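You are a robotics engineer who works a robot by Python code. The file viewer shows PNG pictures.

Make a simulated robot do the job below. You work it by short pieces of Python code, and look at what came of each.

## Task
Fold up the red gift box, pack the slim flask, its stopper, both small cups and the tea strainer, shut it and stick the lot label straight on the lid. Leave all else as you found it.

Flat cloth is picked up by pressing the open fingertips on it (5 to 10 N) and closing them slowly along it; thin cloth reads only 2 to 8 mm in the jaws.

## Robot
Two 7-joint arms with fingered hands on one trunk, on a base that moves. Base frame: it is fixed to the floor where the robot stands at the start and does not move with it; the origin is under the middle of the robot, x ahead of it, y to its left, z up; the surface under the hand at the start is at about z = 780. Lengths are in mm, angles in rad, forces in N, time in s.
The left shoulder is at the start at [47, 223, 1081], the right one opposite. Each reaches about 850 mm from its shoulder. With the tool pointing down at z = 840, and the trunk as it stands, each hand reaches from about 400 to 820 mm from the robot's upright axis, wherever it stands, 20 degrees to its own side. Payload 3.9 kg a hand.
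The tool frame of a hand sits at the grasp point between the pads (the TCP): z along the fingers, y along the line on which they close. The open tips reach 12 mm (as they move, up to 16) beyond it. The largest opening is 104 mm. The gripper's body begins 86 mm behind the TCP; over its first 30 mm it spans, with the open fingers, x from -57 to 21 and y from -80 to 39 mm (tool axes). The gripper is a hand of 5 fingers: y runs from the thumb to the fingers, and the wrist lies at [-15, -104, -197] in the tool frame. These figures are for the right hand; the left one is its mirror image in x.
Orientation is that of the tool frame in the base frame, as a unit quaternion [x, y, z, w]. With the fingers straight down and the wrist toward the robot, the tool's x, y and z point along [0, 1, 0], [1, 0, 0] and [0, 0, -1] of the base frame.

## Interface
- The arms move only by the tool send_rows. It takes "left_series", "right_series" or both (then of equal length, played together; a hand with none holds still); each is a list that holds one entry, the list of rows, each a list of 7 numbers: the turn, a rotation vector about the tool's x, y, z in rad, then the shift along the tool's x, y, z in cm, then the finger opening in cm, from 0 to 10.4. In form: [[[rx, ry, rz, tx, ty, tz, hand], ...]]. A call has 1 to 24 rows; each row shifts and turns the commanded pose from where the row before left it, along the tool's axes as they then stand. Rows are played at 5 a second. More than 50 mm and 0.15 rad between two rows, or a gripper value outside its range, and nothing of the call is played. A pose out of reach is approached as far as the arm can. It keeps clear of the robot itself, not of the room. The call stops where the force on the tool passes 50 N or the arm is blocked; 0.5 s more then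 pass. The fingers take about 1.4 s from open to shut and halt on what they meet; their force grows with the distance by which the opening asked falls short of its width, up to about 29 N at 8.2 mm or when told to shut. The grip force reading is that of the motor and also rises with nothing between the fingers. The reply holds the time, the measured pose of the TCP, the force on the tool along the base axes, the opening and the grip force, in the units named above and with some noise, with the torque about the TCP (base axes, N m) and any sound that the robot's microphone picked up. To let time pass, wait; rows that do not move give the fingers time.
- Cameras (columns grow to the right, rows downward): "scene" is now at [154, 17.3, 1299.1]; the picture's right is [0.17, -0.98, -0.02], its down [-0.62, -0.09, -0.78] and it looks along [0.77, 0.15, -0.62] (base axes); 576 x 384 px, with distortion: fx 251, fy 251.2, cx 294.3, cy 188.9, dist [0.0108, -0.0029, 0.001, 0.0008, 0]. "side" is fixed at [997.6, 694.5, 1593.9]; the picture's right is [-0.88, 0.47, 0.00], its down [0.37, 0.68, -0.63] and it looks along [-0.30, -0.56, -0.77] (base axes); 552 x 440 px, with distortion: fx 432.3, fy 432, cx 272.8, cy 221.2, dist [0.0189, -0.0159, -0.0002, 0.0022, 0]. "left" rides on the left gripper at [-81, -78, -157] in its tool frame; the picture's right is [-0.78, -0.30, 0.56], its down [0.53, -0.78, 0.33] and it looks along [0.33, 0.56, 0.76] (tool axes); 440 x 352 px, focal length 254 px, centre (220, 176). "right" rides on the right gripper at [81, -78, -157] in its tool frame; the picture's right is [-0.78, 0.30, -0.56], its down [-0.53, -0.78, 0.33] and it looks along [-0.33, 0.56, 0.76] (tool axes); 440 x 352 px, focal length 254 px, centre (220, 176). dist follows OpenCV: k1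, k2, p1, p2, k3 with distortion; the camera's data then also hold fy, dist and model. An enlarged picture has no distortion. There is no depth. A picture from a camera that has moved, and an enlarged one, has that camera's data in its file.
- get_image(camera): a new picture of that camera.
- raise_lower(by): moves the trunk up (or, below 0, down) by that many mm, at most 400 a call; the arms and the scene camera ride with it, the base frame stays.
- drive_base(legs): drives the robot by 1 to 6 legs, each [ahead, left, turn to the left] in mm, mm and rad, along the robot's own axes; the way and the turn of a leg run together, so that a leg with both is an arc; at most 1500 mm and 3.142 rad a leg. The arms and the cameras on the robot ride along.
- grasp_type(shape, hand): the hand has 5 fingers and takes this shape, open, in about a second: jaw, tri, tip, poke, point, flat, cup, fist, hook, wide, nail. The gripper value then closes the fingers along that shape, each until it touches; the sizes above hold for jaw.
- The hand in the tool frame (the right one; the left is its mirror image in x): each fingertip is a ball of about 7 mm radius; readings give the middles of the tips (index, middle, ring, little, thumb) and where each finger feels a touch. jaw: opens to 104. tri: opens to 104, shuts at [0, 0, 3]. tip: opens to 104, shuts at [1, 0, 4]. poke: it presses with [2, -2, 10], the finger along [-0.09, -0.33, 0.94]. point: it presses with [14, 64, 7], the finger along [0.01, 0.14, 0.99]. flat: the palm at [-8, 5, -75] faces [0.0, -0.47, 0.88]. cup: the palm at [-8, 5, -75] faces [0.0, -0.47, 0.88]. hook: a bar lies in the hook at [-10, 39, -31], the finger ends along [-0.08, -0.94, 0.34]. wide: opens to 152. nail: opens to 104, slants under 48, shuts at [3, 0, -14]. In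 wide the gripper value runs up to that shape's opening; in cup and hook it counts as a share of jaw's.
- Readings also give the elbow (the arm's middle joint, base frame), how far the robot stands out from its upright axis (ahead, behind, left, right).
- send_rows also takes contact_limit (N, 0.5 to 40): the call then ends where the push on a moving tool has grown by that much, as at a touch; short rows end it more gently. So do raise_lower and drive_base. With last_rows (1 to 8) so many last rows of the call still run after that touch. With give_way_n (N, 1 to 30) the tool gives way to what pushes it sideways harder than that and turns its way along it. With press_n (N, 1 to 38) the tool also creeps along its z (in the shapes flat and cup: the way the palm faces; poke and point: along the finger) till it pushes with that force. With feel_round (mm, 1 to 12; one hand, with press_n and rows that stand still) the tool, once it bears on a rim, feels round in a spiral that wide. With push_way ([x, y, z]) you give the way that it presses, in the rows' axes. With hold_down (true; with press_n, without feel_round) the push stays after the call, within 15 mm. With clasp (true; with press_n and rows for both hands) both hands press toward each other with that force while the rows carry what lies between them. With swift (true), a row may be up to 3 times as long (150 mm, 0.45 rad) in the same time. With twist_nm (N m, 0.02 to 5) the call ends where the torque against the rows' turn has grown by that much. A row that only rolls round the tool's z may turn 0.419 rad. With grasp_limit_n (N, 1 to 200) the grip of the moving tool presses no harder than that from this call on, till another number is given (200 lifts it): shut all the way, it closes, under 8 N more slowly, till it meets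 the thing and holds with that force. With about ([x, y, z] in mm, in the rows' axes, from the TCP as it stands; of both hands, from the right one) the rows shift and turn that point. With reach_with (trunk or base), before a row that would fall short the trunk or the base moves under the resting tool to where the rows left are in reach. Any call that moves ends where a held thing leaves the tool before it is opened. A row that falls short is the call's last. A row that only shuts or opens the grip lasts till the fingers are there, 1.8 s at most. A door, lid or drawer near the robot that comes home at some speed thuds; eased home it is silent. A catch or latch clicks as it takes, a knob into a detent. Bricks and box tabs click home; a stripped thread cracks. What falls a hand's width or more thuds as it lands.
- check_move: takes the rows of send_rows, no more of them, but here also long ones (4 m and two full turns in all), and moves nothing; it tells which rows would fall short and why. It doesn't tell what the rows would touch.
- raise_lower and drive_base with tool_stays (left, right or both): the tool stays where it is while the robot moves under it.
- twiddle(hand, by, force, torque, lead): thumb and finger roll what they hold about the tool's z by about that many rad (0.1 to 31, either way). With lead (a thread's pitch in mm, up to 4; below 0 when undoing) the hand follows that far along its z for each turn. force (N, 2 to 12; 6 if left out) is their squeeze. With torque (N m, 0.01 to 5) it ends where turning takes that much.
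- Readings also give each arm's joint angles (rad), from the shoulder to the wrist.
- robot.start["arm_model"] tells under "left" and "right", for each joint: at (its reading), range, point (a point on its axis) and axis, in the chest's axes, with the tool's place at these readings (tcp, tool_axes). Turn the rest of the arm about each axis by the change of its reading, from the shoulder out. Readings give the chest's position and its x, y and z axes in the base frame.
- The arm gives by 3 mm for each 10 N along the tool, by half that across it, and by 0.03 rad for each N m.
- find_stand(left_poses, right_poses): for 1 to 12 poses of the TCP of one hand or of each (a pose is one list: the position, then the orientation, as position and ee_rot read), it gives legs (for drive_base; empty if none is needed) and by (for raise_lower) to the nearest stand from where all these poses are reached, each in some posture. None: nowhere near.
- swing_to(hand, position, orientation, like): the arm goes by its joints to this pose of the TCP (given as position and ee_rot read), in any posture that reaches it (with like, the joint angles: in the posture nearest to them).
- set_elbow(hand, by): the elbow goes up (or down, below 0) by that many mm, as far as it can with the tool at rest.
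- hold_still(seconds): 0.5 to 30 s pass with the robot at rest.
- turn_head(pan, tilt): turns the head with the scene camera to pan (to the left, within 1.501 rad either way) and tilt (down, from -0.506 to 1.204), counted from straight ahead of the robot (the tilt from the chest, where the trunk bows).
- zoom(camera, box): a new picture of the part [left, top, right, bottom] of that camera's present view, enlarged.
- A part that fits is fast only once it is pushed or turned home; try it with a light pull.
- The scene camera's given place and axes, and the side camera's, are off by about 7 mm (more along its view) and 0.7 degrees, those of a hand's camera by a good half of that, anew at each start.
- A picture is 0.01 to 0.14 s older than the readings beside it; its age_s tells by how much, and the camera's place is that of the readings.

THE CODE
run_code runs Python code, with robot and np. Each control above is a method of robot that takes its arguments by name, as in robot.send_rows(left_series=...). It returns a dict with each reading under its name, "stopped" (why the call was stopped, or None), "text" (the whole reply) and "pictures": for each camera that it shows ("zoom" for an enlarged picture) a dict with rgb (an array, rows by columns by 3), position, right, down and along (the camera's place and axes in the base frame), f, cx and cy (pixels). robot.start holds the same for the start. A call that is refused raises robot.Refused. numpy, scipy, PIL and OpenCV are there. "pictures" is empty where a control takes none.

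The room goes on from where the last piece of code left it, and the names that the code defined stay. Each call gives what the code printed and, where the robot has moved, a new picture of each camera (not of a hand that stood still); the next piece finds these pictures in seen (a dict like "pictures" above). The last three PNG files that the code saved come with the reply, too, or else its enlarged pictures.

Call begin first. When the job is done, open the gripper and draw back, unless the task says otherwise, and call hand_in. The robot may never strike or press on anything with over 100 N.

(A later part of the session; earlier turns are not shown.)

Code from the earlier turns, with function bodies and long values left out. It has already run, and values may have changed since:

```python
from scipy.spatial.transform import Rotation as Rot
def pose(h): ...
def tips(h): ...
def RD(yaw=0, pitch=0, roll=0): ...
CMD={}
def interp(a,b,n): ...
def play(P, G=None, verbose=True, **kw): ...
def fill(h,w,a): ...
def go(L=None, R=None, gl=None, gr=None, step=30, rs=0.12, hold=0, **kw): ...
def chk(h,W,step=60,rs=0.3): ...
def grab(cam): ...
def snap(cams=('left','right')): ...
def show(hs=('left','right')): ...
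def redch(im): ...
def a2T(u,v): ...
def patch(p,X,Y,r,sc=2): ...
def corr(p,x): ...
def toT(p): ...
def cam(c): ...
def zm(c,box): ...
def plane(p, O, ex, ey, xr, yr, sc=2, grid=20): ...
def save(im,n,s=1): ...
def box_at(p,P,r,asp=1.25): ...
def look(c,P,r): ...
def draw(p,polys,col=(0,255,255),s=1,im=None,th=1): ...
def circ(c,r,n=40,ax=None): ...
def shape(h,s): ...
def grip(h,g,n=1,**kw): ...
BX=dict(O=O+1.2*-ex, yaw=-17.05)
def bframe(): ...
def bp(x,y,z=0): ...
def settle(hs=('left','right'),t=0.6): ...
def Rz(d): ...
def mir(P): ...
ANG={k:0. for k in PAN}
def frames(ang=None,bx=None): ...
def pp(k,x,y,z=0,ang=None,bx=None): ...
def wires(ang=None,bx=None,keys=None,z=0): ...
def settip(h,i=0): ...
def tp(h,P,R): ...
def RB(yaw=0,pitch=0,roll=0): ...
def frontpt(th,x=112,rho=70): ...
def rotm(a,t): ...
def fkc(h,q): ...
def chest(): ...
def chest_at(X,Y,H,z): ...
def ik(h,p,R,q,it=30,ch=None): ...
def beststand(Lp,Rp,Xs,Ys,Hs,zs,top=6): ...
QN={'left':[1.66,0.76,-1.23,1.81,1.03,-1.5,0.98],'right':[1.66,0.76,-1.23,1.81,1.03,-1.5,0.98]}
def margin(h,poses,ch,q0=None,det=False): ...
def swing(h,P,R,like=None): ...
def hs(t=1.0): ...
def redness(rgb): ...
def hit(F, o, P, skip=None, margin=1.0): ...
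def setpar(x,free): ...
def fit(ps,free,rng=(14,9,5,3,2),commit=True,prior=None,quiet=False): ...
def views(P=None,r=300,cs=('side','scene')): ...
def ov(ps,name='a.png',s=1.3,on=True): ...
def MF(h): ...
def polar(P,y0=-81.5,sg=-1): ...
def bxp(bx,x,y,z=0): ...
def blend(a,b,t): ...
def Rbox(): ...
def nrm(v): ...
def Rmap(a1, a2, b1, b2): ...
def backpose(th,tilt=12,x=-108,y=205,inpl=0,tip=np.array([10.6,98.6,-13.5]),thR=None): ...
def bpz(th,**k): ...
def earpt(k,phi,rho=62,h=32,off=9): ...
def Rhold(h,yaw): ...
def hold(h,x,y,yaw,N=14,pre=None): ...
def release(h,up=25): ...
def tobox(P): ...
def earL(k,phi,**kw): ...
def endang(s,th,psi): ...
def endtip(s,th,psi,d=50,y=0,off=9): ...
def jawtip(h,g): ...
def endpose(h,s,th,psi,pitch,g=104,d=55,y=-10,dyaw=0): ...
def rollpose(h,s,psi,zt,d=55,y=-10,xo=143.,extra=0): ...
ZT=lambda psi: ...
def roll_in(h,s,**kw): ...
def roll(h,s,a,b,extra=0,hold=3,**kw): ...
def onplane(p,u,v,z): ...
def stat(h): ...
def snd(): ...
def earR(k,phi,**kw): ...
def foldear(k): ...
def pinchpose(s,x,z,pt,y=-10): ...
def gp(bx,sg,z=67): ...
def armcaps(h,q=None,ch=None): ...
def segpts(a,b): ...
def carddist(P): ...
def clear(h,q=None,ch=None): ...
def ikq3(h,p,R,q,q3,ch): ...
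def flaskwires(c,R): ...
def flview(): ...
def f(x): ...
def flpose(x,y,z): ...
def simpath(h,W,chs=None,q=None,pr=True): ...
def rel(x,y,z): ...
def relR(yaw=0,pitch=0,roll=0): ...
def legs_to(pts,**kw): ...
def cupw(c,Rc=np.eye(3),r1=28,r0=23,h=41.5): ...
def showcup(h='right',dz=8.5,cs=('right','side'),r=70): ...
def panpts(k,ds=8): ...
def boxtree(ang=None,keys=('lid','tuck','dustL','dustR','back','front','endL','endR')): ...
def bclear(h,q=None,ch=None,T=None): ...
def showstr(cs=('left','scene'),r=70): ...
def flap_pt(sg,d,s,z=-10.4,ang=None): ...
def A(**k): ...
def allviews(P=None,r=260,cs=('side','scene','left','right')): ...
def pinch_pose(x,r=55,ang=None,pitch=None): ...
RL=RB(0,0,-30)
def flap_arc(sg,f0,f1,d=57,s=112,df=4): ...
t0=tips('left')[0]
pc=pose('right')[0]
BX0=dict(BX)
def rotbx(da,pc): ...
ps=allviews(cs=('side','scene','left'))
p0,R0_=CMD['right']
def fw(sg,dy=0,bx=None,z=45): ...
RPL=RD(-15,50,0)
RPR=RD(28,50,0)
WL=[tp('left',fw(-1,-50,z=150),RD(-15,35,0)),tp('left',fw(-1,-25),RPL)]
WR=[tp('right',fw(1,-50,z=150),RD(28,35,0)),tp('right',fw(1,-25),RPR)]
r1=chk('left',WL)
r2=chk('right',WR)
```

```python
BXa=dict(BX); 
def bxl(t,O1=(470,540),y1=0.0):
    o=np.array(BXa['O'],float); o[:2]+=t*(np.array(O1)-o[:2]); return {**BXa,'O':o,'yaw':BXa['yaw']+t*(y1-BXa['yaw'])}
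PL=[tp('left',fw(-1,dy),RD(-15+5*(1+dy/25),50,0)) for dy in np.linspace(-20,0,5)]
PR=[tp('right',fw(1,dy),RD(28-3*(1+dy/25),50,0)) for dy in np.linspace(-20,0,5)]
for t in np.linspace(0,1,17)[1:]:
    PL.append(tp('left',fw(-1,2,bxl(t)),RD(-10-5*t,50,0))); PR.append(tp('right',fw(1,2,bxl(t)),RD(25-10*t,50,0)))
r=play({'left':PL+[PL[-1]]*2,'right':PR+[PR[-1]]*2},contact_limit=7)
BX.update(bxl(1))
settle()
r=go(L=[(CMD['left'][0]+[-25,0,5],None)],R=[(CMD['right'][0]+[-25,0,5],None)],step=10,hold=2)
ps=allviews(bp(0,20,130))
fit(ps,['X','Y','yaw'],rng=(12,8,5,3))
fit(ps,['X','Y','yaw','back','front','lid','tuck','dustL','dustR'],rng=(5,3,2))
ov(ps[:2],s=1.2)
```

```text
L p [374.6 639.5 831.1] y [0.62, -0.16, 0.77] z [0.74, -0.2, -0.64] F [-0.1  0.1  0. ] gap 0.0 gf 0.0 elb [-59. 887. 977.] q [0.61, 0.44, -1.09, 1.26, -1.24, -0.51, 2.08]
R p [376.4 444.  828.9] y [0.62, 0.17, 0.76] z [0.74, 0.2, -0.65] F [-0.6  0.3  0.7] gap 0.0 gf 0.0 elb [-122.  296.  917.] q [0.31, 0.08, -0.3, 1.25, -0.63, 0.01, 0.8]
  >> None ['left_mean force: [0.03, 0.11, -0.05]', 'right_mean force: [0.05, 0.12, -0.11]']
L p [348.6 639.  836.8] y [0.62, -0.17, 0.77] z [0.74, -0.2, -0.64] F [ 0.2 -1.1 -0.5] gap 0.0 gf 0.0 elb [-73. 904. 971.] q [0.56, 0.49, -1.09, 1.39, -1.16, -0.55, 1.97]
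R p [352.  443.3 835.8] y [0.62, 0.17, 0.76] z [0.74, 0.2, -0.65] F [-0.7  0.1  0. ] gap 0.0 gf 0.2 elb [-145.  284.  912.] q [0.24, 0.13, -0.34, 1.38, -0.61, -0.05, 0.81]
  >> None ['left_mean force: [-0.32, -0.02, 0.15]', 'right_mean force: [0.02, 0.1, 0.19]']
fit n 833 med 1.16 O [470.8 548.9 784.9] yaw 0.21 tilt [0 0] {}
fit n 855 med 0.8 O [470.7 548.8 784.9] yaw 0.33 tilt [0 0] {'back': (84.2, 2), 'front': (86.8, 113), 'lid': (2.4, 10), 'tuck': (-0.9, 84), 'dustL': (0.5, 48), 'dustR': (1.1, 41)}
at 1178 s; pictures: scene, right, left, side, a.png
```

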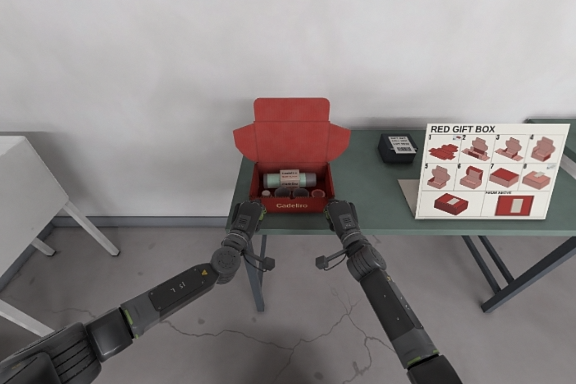

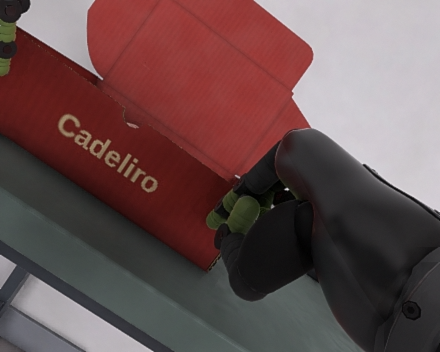

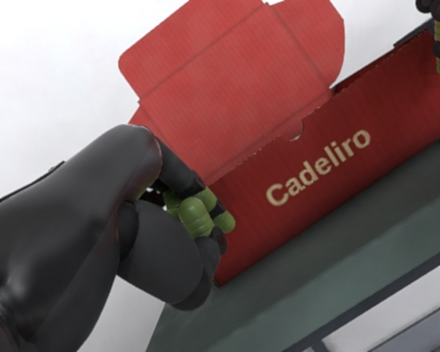

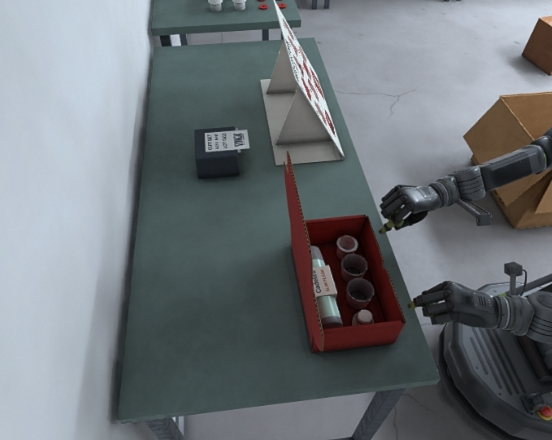

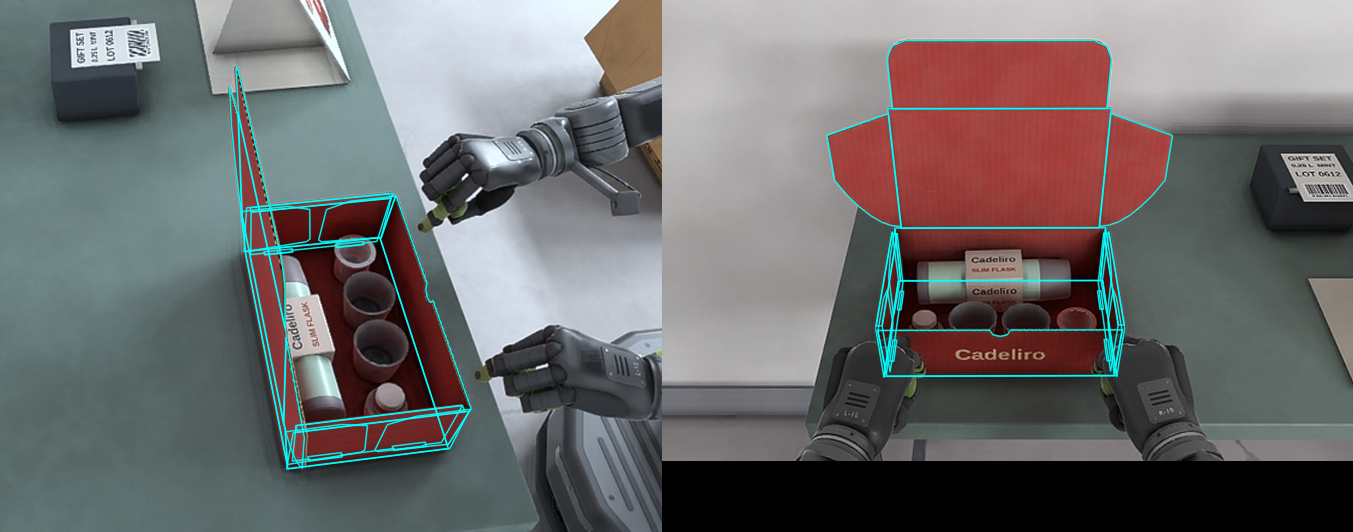

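```python
ANG.update(back=85.0,lid=1.3,tuck=0.0,dustL=0.0,dustR=0.0)
def psi(f): return 8+(65-8)*(1-(1-np.clip(f,0,97)/97)**1.3)
def fpinch(sg,f,back=0,ps_=None,rho=55,d=55,s=112):
    k='dustR' if sg>0 else 'dustL'; c=flap_pt(sg,d,s,-1.5,A(**{k:f})); R=RB(-sg*(psi(f) if ps_ is None else ps_),0,sg*rho)
    return (c-R@[0,-3,3.5+back],R)
Lp=[fpinch(-1,0,45)]+[fpinch(-1,f) for f in (0,30,60,97)]+[fpinch(-1,62,45,55)]
Rp=[fpinch(1,0,45)]+[fpinch(1,f) for f in (0,30,60,97)]+[fpinch(1,62,45,55)]
o=beststand(Lp,Rp,[-200,-150,-100,-50],[550],[0],[1050,1100,1160,1214,1260],top=8)
X,Y,H,z=o[0][3:]; ch=chest_at(X,Y,0,z)
print(margin('left',Lp,ch,det=True)); print(margin('right',Rp,ch,det=True))
q=QN['right']
for p,R in Rp:
    q,err,pts=ik('right',p,R,q,it=40,ch=ch); print(clear('right',q,ch))
```

```text
[0.58, 0.58, 0.58, -100.0, 550.0, 0.0, 1214.0]
[0.51, 0.51, 0.52, -100.0, 550.0, 0.0, 1260.0]
[0.46, 0.46, 0.46, -50.0, 550.0, 0.0, 1260.0]
[0.44, 0.47, 0.44, -150.0, 550.0, 0.0, 1160.0]
[0.41, 0.41, 0.42, -100.0, 550.0, 0.0, 1160.0]
[0.39, 0.39, 0.4, -50.0, 550.0, 0.0, 1214.0]
[0.37, 0.37, 0.38, -150.0, 550.0, 0.0, 1100.0]
[0.33, 0.37, 0.33, -200.0, 550.0, 0.0, 1050.0]
[1.03, 0.72, -0.87, 1.14, 1.69, -0.7, 0.46] 0.0 elb [ 137.  977. 1089.] wr [ 435.  920. 1105.] 0.6
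[1.0, 0.64, -0.88, 1.12, 1.61, -0.64, 0.5] 0.0 elb [ 146.  957. 1074.] wr [ 440.  884. 1079.] 0.6
[0.84, 0.73, -0.87, 1.58, 0.58, -0.68, 1.69] 0.0 elb [ 109.  980. 1051.] wr [ 363.  819. 1081.] 0.6
[0.66, 0.51, -0.69, 1.77, 0.05, -1.12, 1.99] 0.0 elb [100. 923. 990.] wr [ 321.  736. 1082.] 0.6
[0.6, 0.19, -0.62, 1.73, -0.37, -1.41, 2.06] 0.0 elb [104. 823. 952.] wr [ 312.  645. 1083.] 0.59
[0.51, 0.37, -0.44, 1.94, -0.08, -1.31, 1.83] 0.0 elb [ 75. 882. 950.] wr [ 287.  734. 1108.] 0.58
0.5751187642473725
[1.03, 0.7, -0.85, 1.1, 1.7, -0.72, 0.43] 0.0 elb [ 141.  126. 1088.] wr [ 439.  177. 1105.] 0.6
[1.0, 0.63, -0.86, 1.09, 1.62, -0.67, 0.46] 0.0 elb [ 149.  146. 1073.] wr [ 444.  213. 1079.] 0.59
[0.85, 0.73, -0.87, 1.57, 0.61, -0.67, 1.66] 0.0 elb [ 110.  119. 1052.] wr [ 367.  278. 1081.] 0.6
[0.66, 0.52, -0.69, 1.76, 0.07, -1.11, 1.98] 0.0 elb [101. 175. 991.] wr [ 323.  359. 1082.] 0.6
[0.6, 0.2, -0.62, 1.73, -0.35, -1.4, 2.05] 0.0 elb [105. 273. 953.] wr [ 313.  450. 1083.] 0.6
[0.51, 0.38, -0.45, 1.93, -0.06, -1.3, 1.82] 0.0 elb [ 76. 213. 952.] wr [ 289.  362. 1108.] 0.58
0.5822351424365498
{'upper': 287, 'fore': 53, 'wrist': 28, 'hand': 27, 'cam': 98}
{'upper': 270, 'fore': 54, 'wrist': 24, 'hand': 49, 'cam': 104}
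{'upper': 295, 'fore': 147, 'wrist': 123, 'hand': 107, 'cam': 180}
{'upper': 276, 'fore': 231, 'wrist': 211, 'hand': 150, 'cam': 256}
{'upper': 295, 'fore': 296, 'wrist': 289, 'hand': 205, 'cam': 323}
{'upper': 288, 'fore': 264, 'wrist': 243, 'hand': 151, 'cam': 279}
at 1178 s; pictures: none, as the robot has not moved
```

```python
def psi(f): return 14+(62-14)*(1-(1-np.clip(f,0,97)/97)**1.3)
def fpinch(sg,f,back=0,ps_=None,rho=42,d=55,s=112):
    k='dustR' if sg>0 else 'dustL'; c=flap_pt(sg,d,s,-1.5,A(**{k:f})); R=RB(-sg*(psi(f) if ps_ is None else ps_),0,sg*rho)
    return (c-R@[0,-3,3.5+back],R)
r=go(L=[(np.array([310,690,930.]),RD(-15,35,0)),(np.array([310,770,1060.]),RD(0,10,-15))],R=[(np.array([310,400,930.]),RD(15,35,0)),(np.array([310,330,1060.]),RD(0,10,15))],step=25)
shape('left','tri'); shape('right','tri')
legs_to([(-105,550,0)]); show()
WL=[fpinch(-1,0,90),fpinch(-1,0,45)]; WR=[fpinch(1,0,90),fpinch(1,0,45)]
WL[0]=(WL[0][0]+[-40,-20,10],WL[0][1]); WR[0]=(WR[0][0]+[-40,20,10],WR[0][1])
r1=chk('left',WL+[fpinch(-1,f) for f in (0,30,60,97)]); r2=chk('right',WR+[fpinch(1,f) for f in (0,30,60,97)])
q,o=simpath('right',WR+[fpinch(1,f) for f in (0,30,60,97)])
```

```text
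L p [ 308.8  768.3 1061. ] y [0.98, 0.04, 0.17] z [0.17, -0.25, -0.95] F [-0.5  0.4 -0.8] gap 0.0 gf 0.1 elb [ -49. 1033. 1184.] q [1.33, 1.0, -1.23, 1.85, 0.97, -1.02, 1.03]
R p [ 308.5  330.1 1060.6] y [0.98, -0.05, 0.17] z [0.17, 0.25, -0.95] F [-0.7 -0.4  0.1] gap 0.0 gf 0.1 elb [ -37.  102. 1082.] q [0.89, 0.75, -0.6, 1.87, 0.78, -1.34, 0.81]
base [-107.4  549.4    0. ] None
L p [ 455.   779.2 1059.6] y [0.98, 0.05, 0.17] z [0.18, -0.25, -0.95] F [-0.5  0.7 -0.3] gap 96.6 gf 0.1 elb [  94. 1039. 1185.] q [1.33, 1.0, -1.23, 1.85, 0.97, -1.02, 1.03]
R p [ 454.8  343.4 1060.2] y [0.98, -0.04, 0.17] z [0.17, 0.25, -0.95] F [ 0.2  0.3 -0.2] gap 103.3 gf 0.2 elb [ 114.  112. 1080.] q [0.89, 0.75, -0.6, 1.87, 0.78, -1.34, 0.81]
  >> None ['left_mean force: [-0.05, 0.1, -0.17]', 'right_mean force: [-0.1, -0.25, 0.18]']
left every row is in reach
left fingertips at the last pose, as now bent (base frame): [[766.0, 467.0, 986.0], [761.0, 481.0, 974.0], [677.0, 476.0, 1007.0], [667.0, 485.0, 1005.0], [675.0, 400.0, 982.0]]
right every row is in reach
right fingertips at the last pose, as now bent (base frame): [[648.0, 157.0, 985.0], [637.0, 154.0, 973.0], [577.0, 214.0, 1006.0], [564.0, 212.0, 1003.0], [628.0, 271.0, 981.0]]
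[ 516.  330. 1056.] err 0.0 mj 0.94 elb [ 117.  120. 1077.] {'upper': 302, 'fore': 162, 'wrist': 140, 'hand': 85, 'cam': 202}
[ 563.  339. 1012.] err 0.0 mj 1.0 elb [ 143.  155. 1071.] {'upper': 277, 'fore': 107, 'wrist': 81, 'hand': 71, 'cam': 155}
[570. 368. 979.] err 0.0 mj 0.93 elb [ 148.  175. 1058.] {'upper': 267, 'fore': 102, 'wrist': 71, 'hand': 78, 'cam': 153}
[541. 375. 981.] err 0.0 mj 0.95 elb [ 122.  169. 1031.] {'upper': 272, 'fore': 126, 'wrist': 97, 'hand': 101, 'cam': 171}
[520. 395. 982.] err 0.0 mj 0.69 elb [ 122.  203. 1007.] {'upper': 268, 'fore': 210, 'wrist': 187, 'hand': 138, 'cam': 239}
[512. 429. 982.] err 0.0 mj 0.48 elb [121. 296. 975.] {'upper': 267, 'fore': 262, 'wrist': 256, 'hand': 181, 'cam': 299}
at 1186 s; pictures: scene, right, left, side
```

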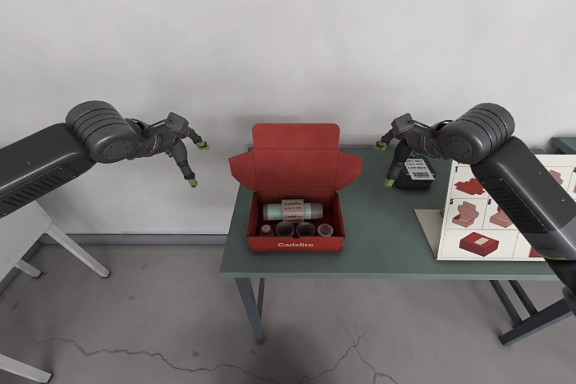

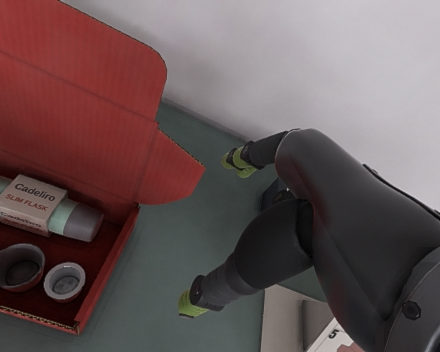

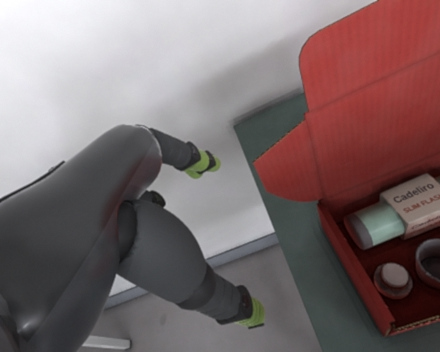

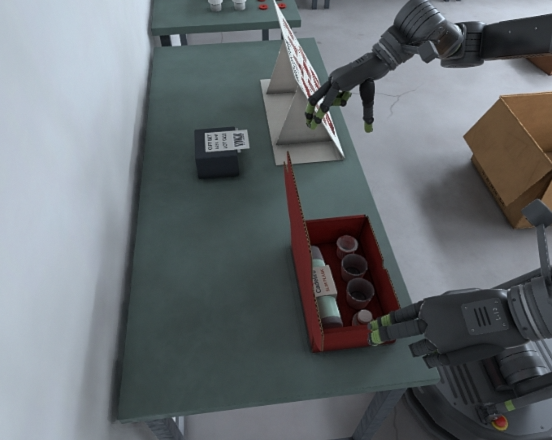

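```python
settle()
r=go(L=WL,R=WR,gl=44,gr=44,step=20,hold=2); settle(); print(clear('right'))
ps=[look('scene',bp(0,60,180),260),look('side',bp(0,60,180),260),look('left',flap_pt(-1,40,100,0),110),look('right',flap_pt(1,40,100,0),110)]
fit(ps,['X','Y','yaw','lid','tuck','dustL','dustR'],rng=(4,3,2),commit=False)
ov([ps[0],ps[2],ps[3]],s=1)
```

```text
L p [ 560.1  758.  1014. ] y [0.97, 0.25, -0.0] z [0.16, -0.65, -0.74] F [ 0.1 -0.1  0.6] gap 43.0 gf 0.0 elb [ 144.  989. 1140.] q [1.21, 0.76, -1.16, 1.3, 1.29, -0.69, 0.96]
R p [ 564.2  335.5 1012.7] y [0.97, -0.24, 0.0] z [0.16, 0.65, -0.74] F [-0.6 -0.4  0.6] gap 43.5 gf 0.1 elb [ 140.  167. 1054.] q [0.89, 0.55, -0.47, 1.27, 0.99, -1.02, 0.71]
  >> None ['left_mean force: [0.04, -0.06, -0.29]', 'right_mean force: [0.14, -0.18, 0.17]']
{'upper': 269, 'fore': 107, 'wrist': 81, 'hand': 69, 'cam': 154}
fit n 656 med 0.57 O [471.3 548.5 784.9] yaw 0.36 tilt [0 0] {'lid': (0.7, 4), 'tuck': (2.0, 63), 'dustL': (0.8, 43), 'dustR': (2.4, 46)}
at 1192 s; pictures: scene, right, left, side, a.png
```

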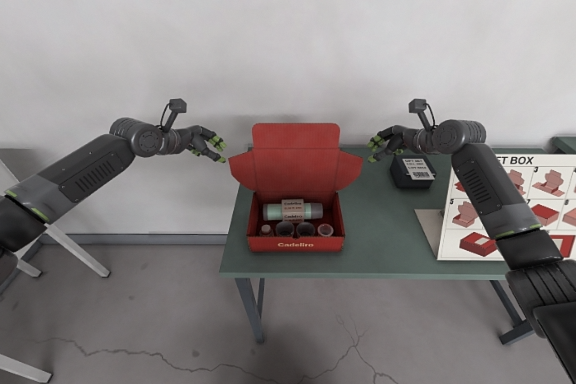

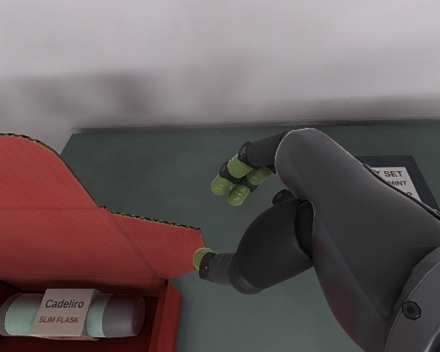

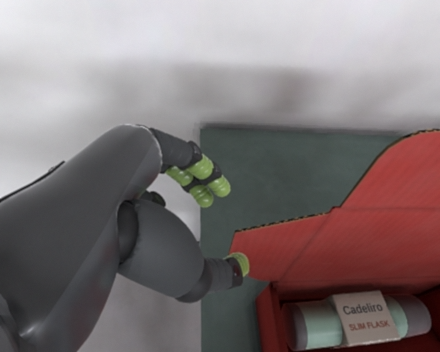

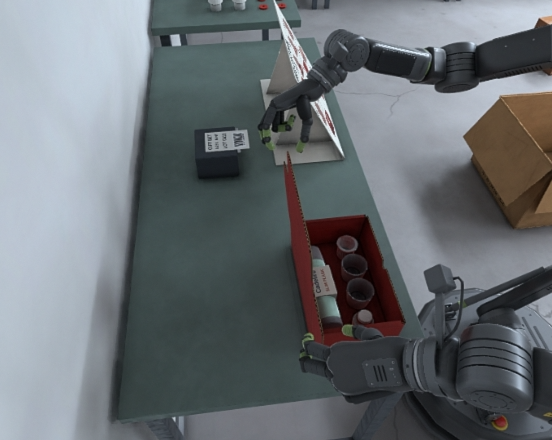

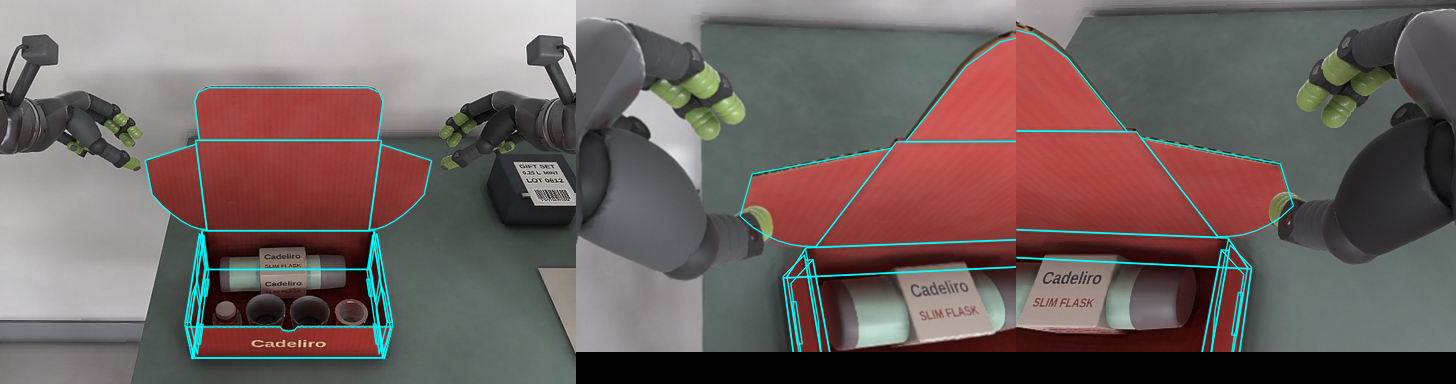

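```python
r=go(L=[fpinch(-1,0,10)],R=[fpinch(1,0,10)],step=8,hold=1,contact_limit=3); settle()
r=go(L=[fpinch(-1,1)],R=[fpinch(1,1)],step=4,hold=2,contact_limit=3)
for h,sg in (('left',-1),('right',1)): print(h,(pose(h)[0]-fpinch(sg,1)[0]).round(1))
if not r['stopped']:
    r=play({'left':[CMD['left']]*4,'right':[CMD['right']]*4},{'left':0,'right':0},grasp_limit_n=14)
ps=[look('scene',bp(0,60,180),260),look('left',flap_pt(-1,40,100,0),110),look('right',flap_pt(1,40,100,0),110)]
ov(ps,s=1)
```

```text
L p [567.2 738.4 985.4] y [0.97, 0.24, -0.0] z [0.16, -0.65, -0.74] F [-0.7  0.1  0.2] gap 43.0 gf 0.0 elb [ 152.  970. 1127.] q [1.17, 0.7, -1.18, 1.25, 1.24, -0.65, 0.98]
R p [568.6 364.6 986.4] y [0.97, -0.23, 0.0] z [0.16, 0.65, -0.74] F [-0.1 -0.1 -0.5] gap 43.5 gf 0.0 elb [ 145.  181. 1047.] q [0.86, 0.49, -0.49, 1.26, 0.93, -0.97, 0.73]
L p [565.6 730.5 977.1] y [0.96, 0.26, -0.0] z [0.18, -0.65, -0.74] F [-0.4 -0.4  0. ] gap 43.0 gf 0.1 elb [ 149.  974. 1125.] q [1.16, 0.7, -1.18, 1.27, 1.17, -0.64, 1.05]
R p [569.  367.9 977.8] y [0.97, -0.25, 0.0] z [0.17, 0.65, -0.74] F [-0.3 -0.4  1.1] gap 43.5 gf 0.1 elb [ 143.  187. 1041.] q [0.86, 0.48, -0.5, 1.25, 0.9, -0.96, 0.76]
  >> None ['left_mean force: [-0.13, -0.15, 0.2]', 'right_mean force: [-0.18, 0.12, 0.2]']
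left [-1.3  0.1 -1.9]
right [ 0.1 -0.5 -1.2]
L p [565.7 730.5 978. ] y [0.97, 0.26, 0.0] z [0.17, -0.65, -0.74] F [-0.5 -1.  -0.5] gap 0.1 gf 14.0 elb [ 151.  973. 1126.] q [1.16, 0.69, -1.18, 1.27, 1.18, -0.64, 1.05]
R p [568.8 368.  977.6] y [0.97, -0.25, -0.0] z [0.17, 0.65, -0.75] F [0. 0. 1.] gap 0.0 gf 13.8 elb [ 144.  187. 1038.] q [0.86, 0.48, -0.5, 1.25, 0.9, -0.96, 0.76]
  >> None ['left_mean force: [-0.15, -0.31, -0.01]', 'left_touch: [[-7.2, -0.1, 4.0], [10.0, 2.0, 1.8], -, -, [-0.6, -2.9, 3.3]]', 'right_mean force: [-0.25, 0.23, -0.01]', 'right_touch: [[10.3, -1.1, 2.7], [-9.7, 2.7, 3.2], -, -, [0.9, -1.8, 4.0]]']
at 1198 s; pictures: scene, right, left, side, a.png
```

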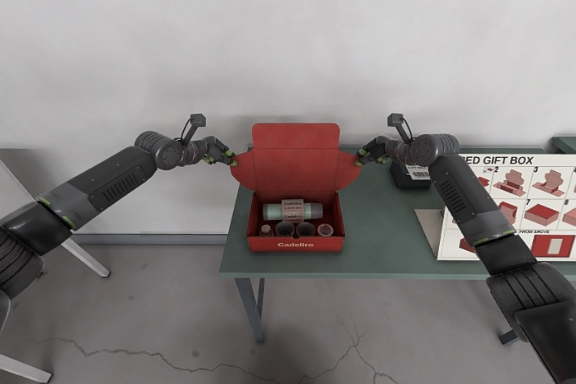

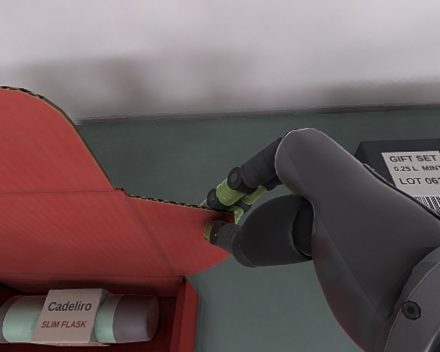

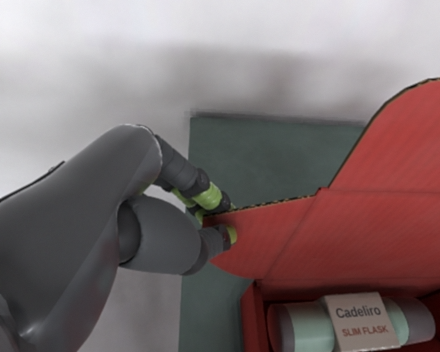

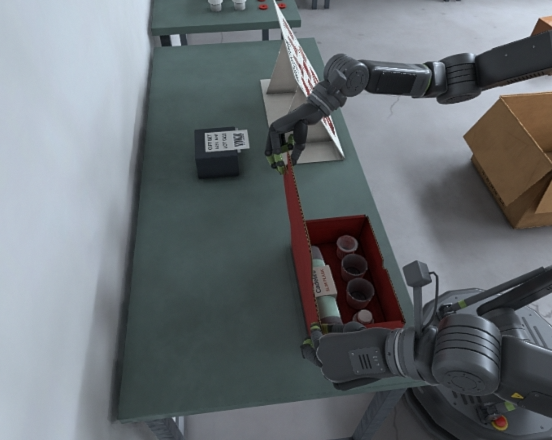

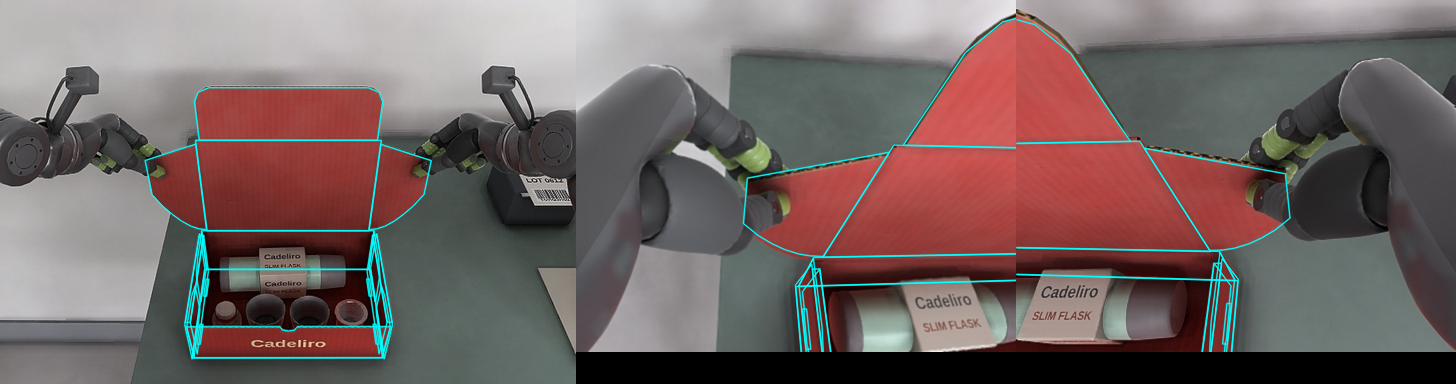

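```python
def fold2(f0,f1,df=3,cl=14):
    fs=list(np.linspace(f0,f1,max(1,int(abs(f1-f0)/df+.5))+1)[1:])+[f1]*3
    r=play({'left':[fpinch(-1,f) for f in fs],'right':[fpinch(1,f) for f in fs]},contact_limit=cl)
    ANG.update(dustL=f1,dustR=f1)
    ps=[look('scene',bp(0,60,180),260),look('side',bp(0,60,180),260),cam('left'),cam('right')]
    fit(ps,['X','Y','yaw','lid','dustL','dustR'],rng=(8,5,3),commit=False)
    ov([ps[0],ps[2],ps[3]],s=1)
    return r
r=fold2(1,35)
```

```text
L p [535.2 725.5 980.1] y [0.81, 0.59, -0.0] z [0.39, -0.54, -0.74] F [ 0.3  6.3 -1.7] gap 0.1 gf 13.7 elb [ 135.  977. 1098.] q [1.05, 0.71, -1.12, 1.6, 0.51, -0.96, 1.85]
R p [536.  373.  981.1] y [0.81, -0.58, -0.0] z [0.39, 0.54, -0.74] F [ 0.  -6.3 -2.4] gap 0.0 gf 14.4 elb [ 115.  192. 1008.] q [0.7, 0.45, -0.48, 1.6, 0.37, -1.13, 1.37]
  >> None ['left_mean force: [2.91, 6.91, -1.02]', 'left_touch: [[-9.3, -1.0, 3.6], [10.7, 2.6, 2.9], -, -, [0.0, -1.6, 3.7]]', 'right_mean force: [-2.63, -6.96, -1.76]', 'right_touch: [[8.6, 0.1, 3.9], [-9.4, 3.7, 1.9], -, -, [0.8, -1.9, 4.1]]']
fit n 656 med 0.97 O [467.5 548.6 784.9] yaw 0.31 tilt [0 0] {'lid': (3.6, 23), 'dustL': (20.3, 29), 'dustR': (21.0, 34)}
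at 1202 s; pictures: scene, right, left, side, a.png
```

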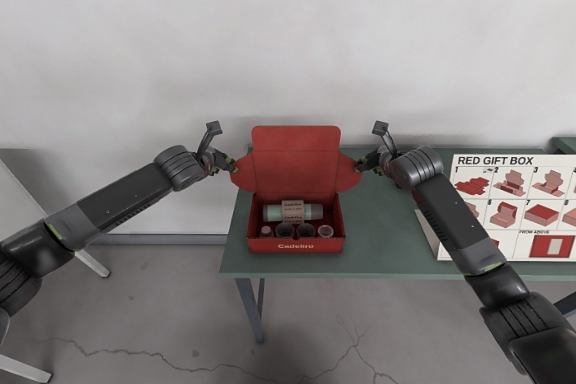

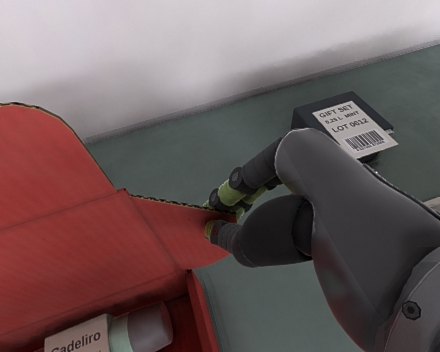

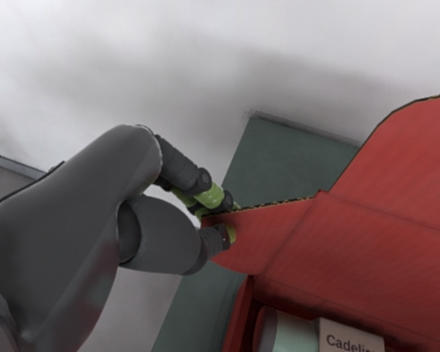

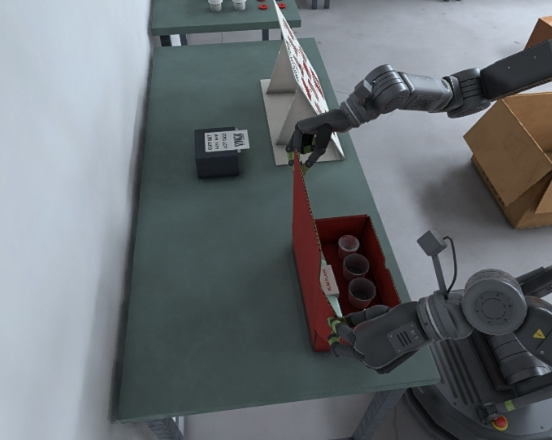

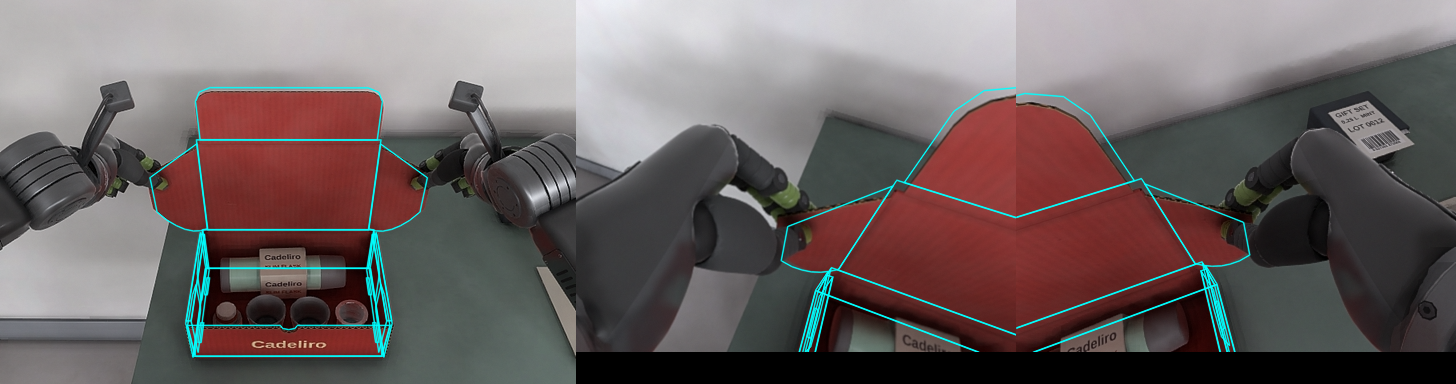

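```python
r=fold2(35,65)
```

```text
L p [515.7 703.5 981.9] y [0.62, 0.78, 0.0] z [0.53, -0.41, -0.74] F [ 0.3  4.7 -2.1] gap 0.1 gf 14.2 elb [ 150.  944. 1077.] q [1.01, 0.6, -1.11, 1.7, 0.27, -1.32, 2.15]
R p [516.6 395.5 982.3] y [0.63, -0.78, -0.0] z [0.52, 0.42, -0.75] F [ 0.1 -4.8 -0.8] gap 0.0 gf 13.9 elb [118. 235. 986.] q [0.66, 0.32, -0.52, 1.7, 0.01, -1.38, 1.66]
  >> None ['left_mean force: [0.99, 5.1, -1.17]', 'left_touch: [[-10.3, 2.5, 5.8], [7.2, -2.2, 3.1], -, -, [-1.7, -2.5, 2.4]]', 'right_mean force: [-1.88, -4.98, -0.95]', 'right_touch: [[13.0, 2.4, 3.7], [-8.4, -1.5, 2.7], -, -, [2.5, -2.4, 2.8]]']
fit n 627 med 0.73 O [469.1 550.  784.9] yaw 0.41 tilt [0 0] {'lid': (-1.0, 6), 'dustL': (60.2, 31), 'dustR': (58.5, 50)}
at 1205 s; pictures: scene, right, left, side, a.png
```

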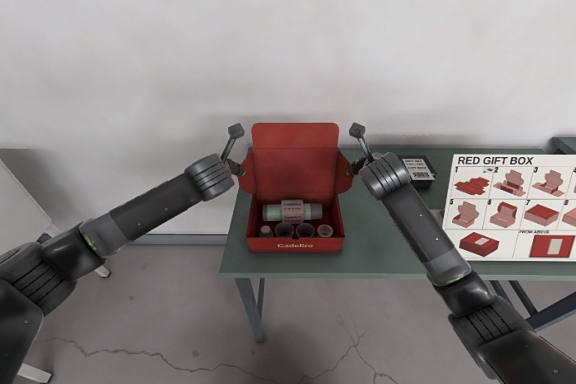

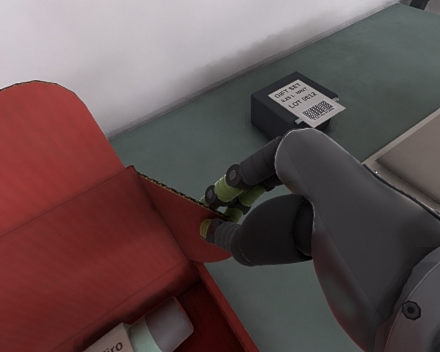

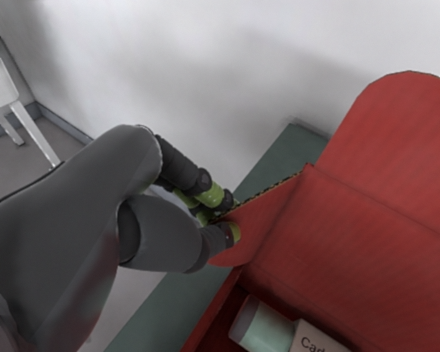

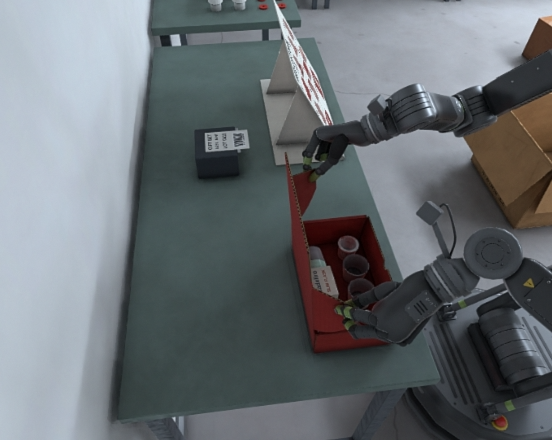

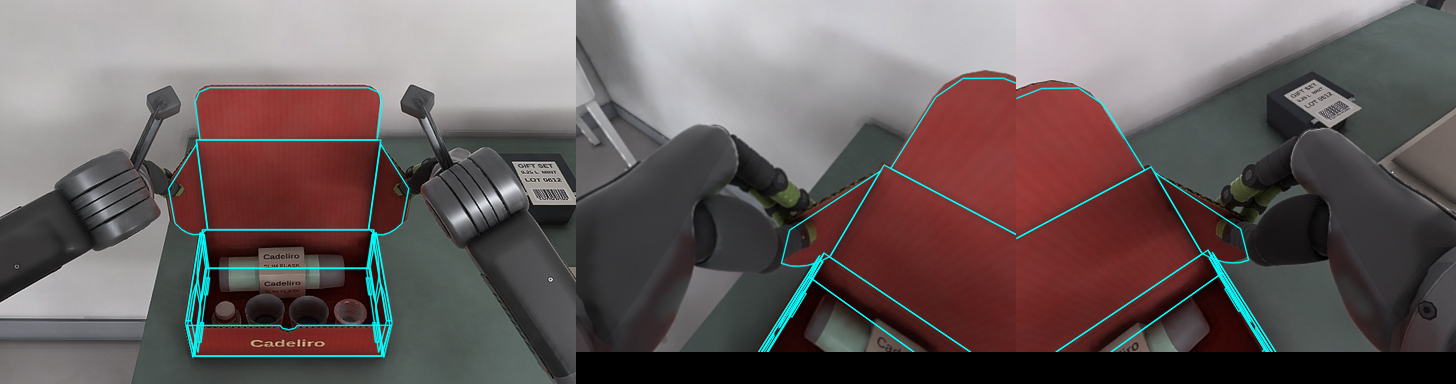

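```python
r=fold2(65,97)
```

```text
L p [512.5 673.5 982.2] y [0.44, 0.9, 0.01] z [0.6, -0.29, -0.74] F [ 0.1  7.2 -0.8] gap 0.1 gf 13.8 elb [ 171.  892. 1072.] q [1.03, 0.43, -1.14, 1.65, 0.14, -1.58, 2.32]
R p [510.6 424.7 981.2] y [0.45, -0.89, -0.0] z [0.59, 0.3, -0.75] F [ 0.6 -7.2 -1.7] gap 0.0 gf 14.4 elb [132. 269. 987.] q [0.71, 0.22, -0.64, 1.67, -0.18, -1.57, 1.9]
  >> None ['left_mean force: [2.71, 7.2, -0.92]', 'left_touch: [[-12.1, 5.3, 7.1], [5.2, 0.2, 8.5], -, -, [-1.3, -4.8, -2.3]]', 'right_mean force: [-2.38, -7.27, -1.51]', 'right_touch: [[14.0, 3.9, 6.6], [-4.5, -2.8, 6.6], -, -, [3.5, -5.8, -3.5]]']
fit n 637 med 1.08 O [474.2 548.7 784.9] yaw 0.95 tilt [0 0] {'lid': (-0.9, 5), 'dustL': (88.9, 8), 'dustR': (90.1, 34)}
at 1208 s; pictures: scene, right, left, side, a.png
```

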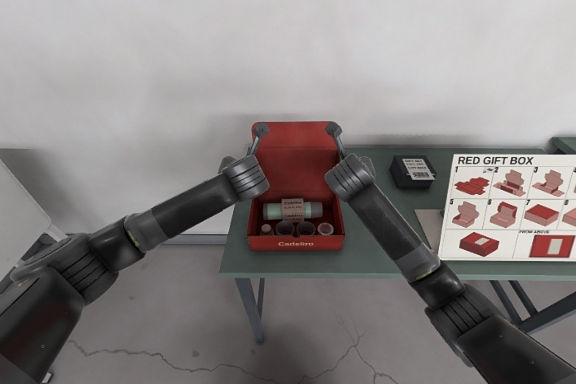

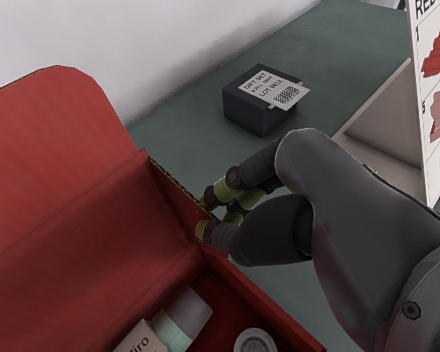

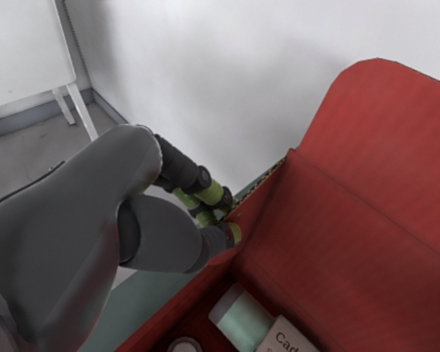

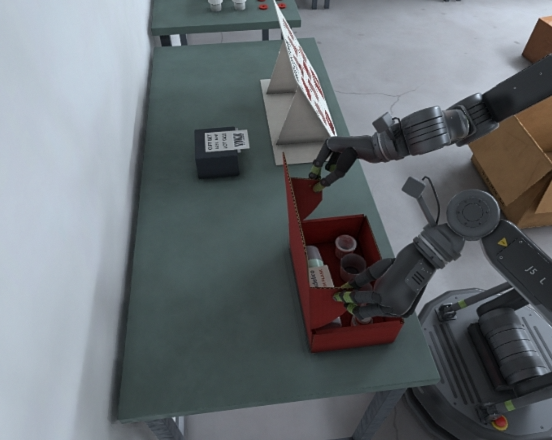

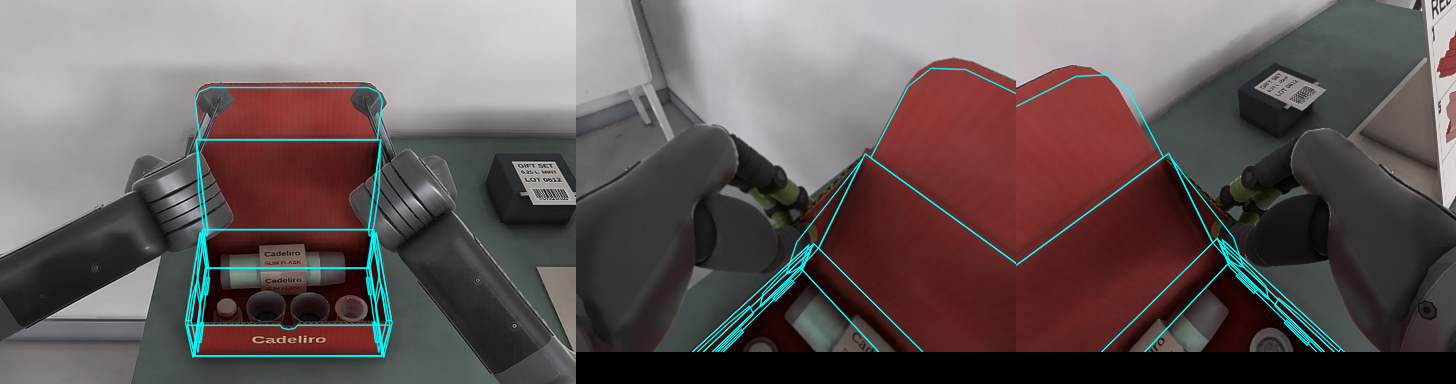

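```python
fs=list(np.linspace(97,64,11)[1:])+[64]*3
r=play({'left':[fpinch(-1,f) for f in fs],'right':[fpinch(1,f) for f in fs]})
r=play({'left':[CMD['left']]*3,'right':[CMD['right']]*3},{'left':44,'right':44})
r=go(L=[fpinch(-1,64,50)],R=[fpinch(1,64,50)],step=10,hold=2)
ANG.update(dustL=56,dustR=56); BX['O']=np.array([473.,549,784.9])
ps=[look('scene',bp(0,60,180),260),look('side',bp(0,60,180),260),cam('left'),cam('right')]
fit(ps,['X','Y','yaw','lid','tuck','dustL','dustR'],rng=(10,7,5,3))
ov([ps[1],ps[2],ps[3]],s=1)
```

```text
L p [514.9 701.8 982.4] y [0.63, 0.78, 0.0] z [0.52, -0.42, -0.74] F [ 0.   1.1 -0.6] gap 0.1 gf 13.9 elb [ 148.  945. 1084.] q [1.02, 0.6, -1.12, 1.7, 0.27, -1.31, 2.15]
R p [516.8 396.9 982.8] y [0.64, -0.77, -0.01] z [0.51, 0.43, -0.75] F [-0.1 -3.4 -1.5] gap 0.0 gf 13.6 elb [119. 220. 996.] q [0.69, 0.37, -0.59, 1.71, 0.06, -1.38, 1.72]
  >> None ['left_mean force: [1.01, 1.65, -0.27]', 'left_touch: [[-5.7, 0.9, 4.9], [9.3, -0.2, 3.5], -, -, [4.4, -3.3, 3.3]]', 'right_mean force: [-0.5, -2.0, -1.59]', 'right_touch: [[11.4, 2.0, 5.9], [-8.5, -1.6, 2.1], -, -, [-0.9, -2.7, 3.5]]']
L p [514.8 701.2 982.4] y [0.63, 0.78, 0.0] z [0.52, -0.42, -0.74] F [0.2 0.2 0.8] gap 44.4 gf 0.0 elb [ 148.  945. 1084.] q [1.02, 0.6, -1.12, 1.7, 0.27, -1.31, 2.15]
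R p [516.7 397.1 982.4] y [0.64, -0.77, -0.01] z [0.51, 0.43, -0.75] F [ 0.5  0.3 -0.4] gap 43.6 gf 0.1 elb [119. 220. 996.] q [0.69, 0.37, -0.59, 1.71, 0.06, -1.37, 1.72]
  >> None ['left_mean force: [0.29, 0.46, 0.15]', 'right_mean force: [-0.2, -0.61, -0.4]']
L p [ 488.3  722.8 1018.2] y [0.63, 0.77, 0.0] z [0.52, -0.42, -0.74] F [-1.1 -0.4  0. ] gap 44.4 gf 0.1 elb [ 135.  973. 1091.] q [1.04, 0.7, -1.06, 1.86, 0.35, -1.4, 2.12]
R p [ 491.7  376.8 1019.3] y [0.64, -0.77, -0.01] z [0.51, 0.43, -0.75] F [ 0.1 -0.6  0.8] gap 43.6 gf 0.1 elb [117. 198. 997.] q [0.7, 0.43, -0.52, 1.87, 0.14, -1.5, 1.68]
  >> None ['left_mean force: [-0.02, 0.11, 0.0]', 'right_mean force: [-0.26, -0.33, 0.15]']
fit n 683 med 0.69 O [472.1 544.5 784.9] yaw 1.42 tilt [0 0] {'lid': (2.0, 24), 'tuck': (-1.0, 79), 'dustL': (56.4, 29), 'dustR': (59.2, 63)}
at 1215 s; pictures: scene, right, left, side, a.png
```

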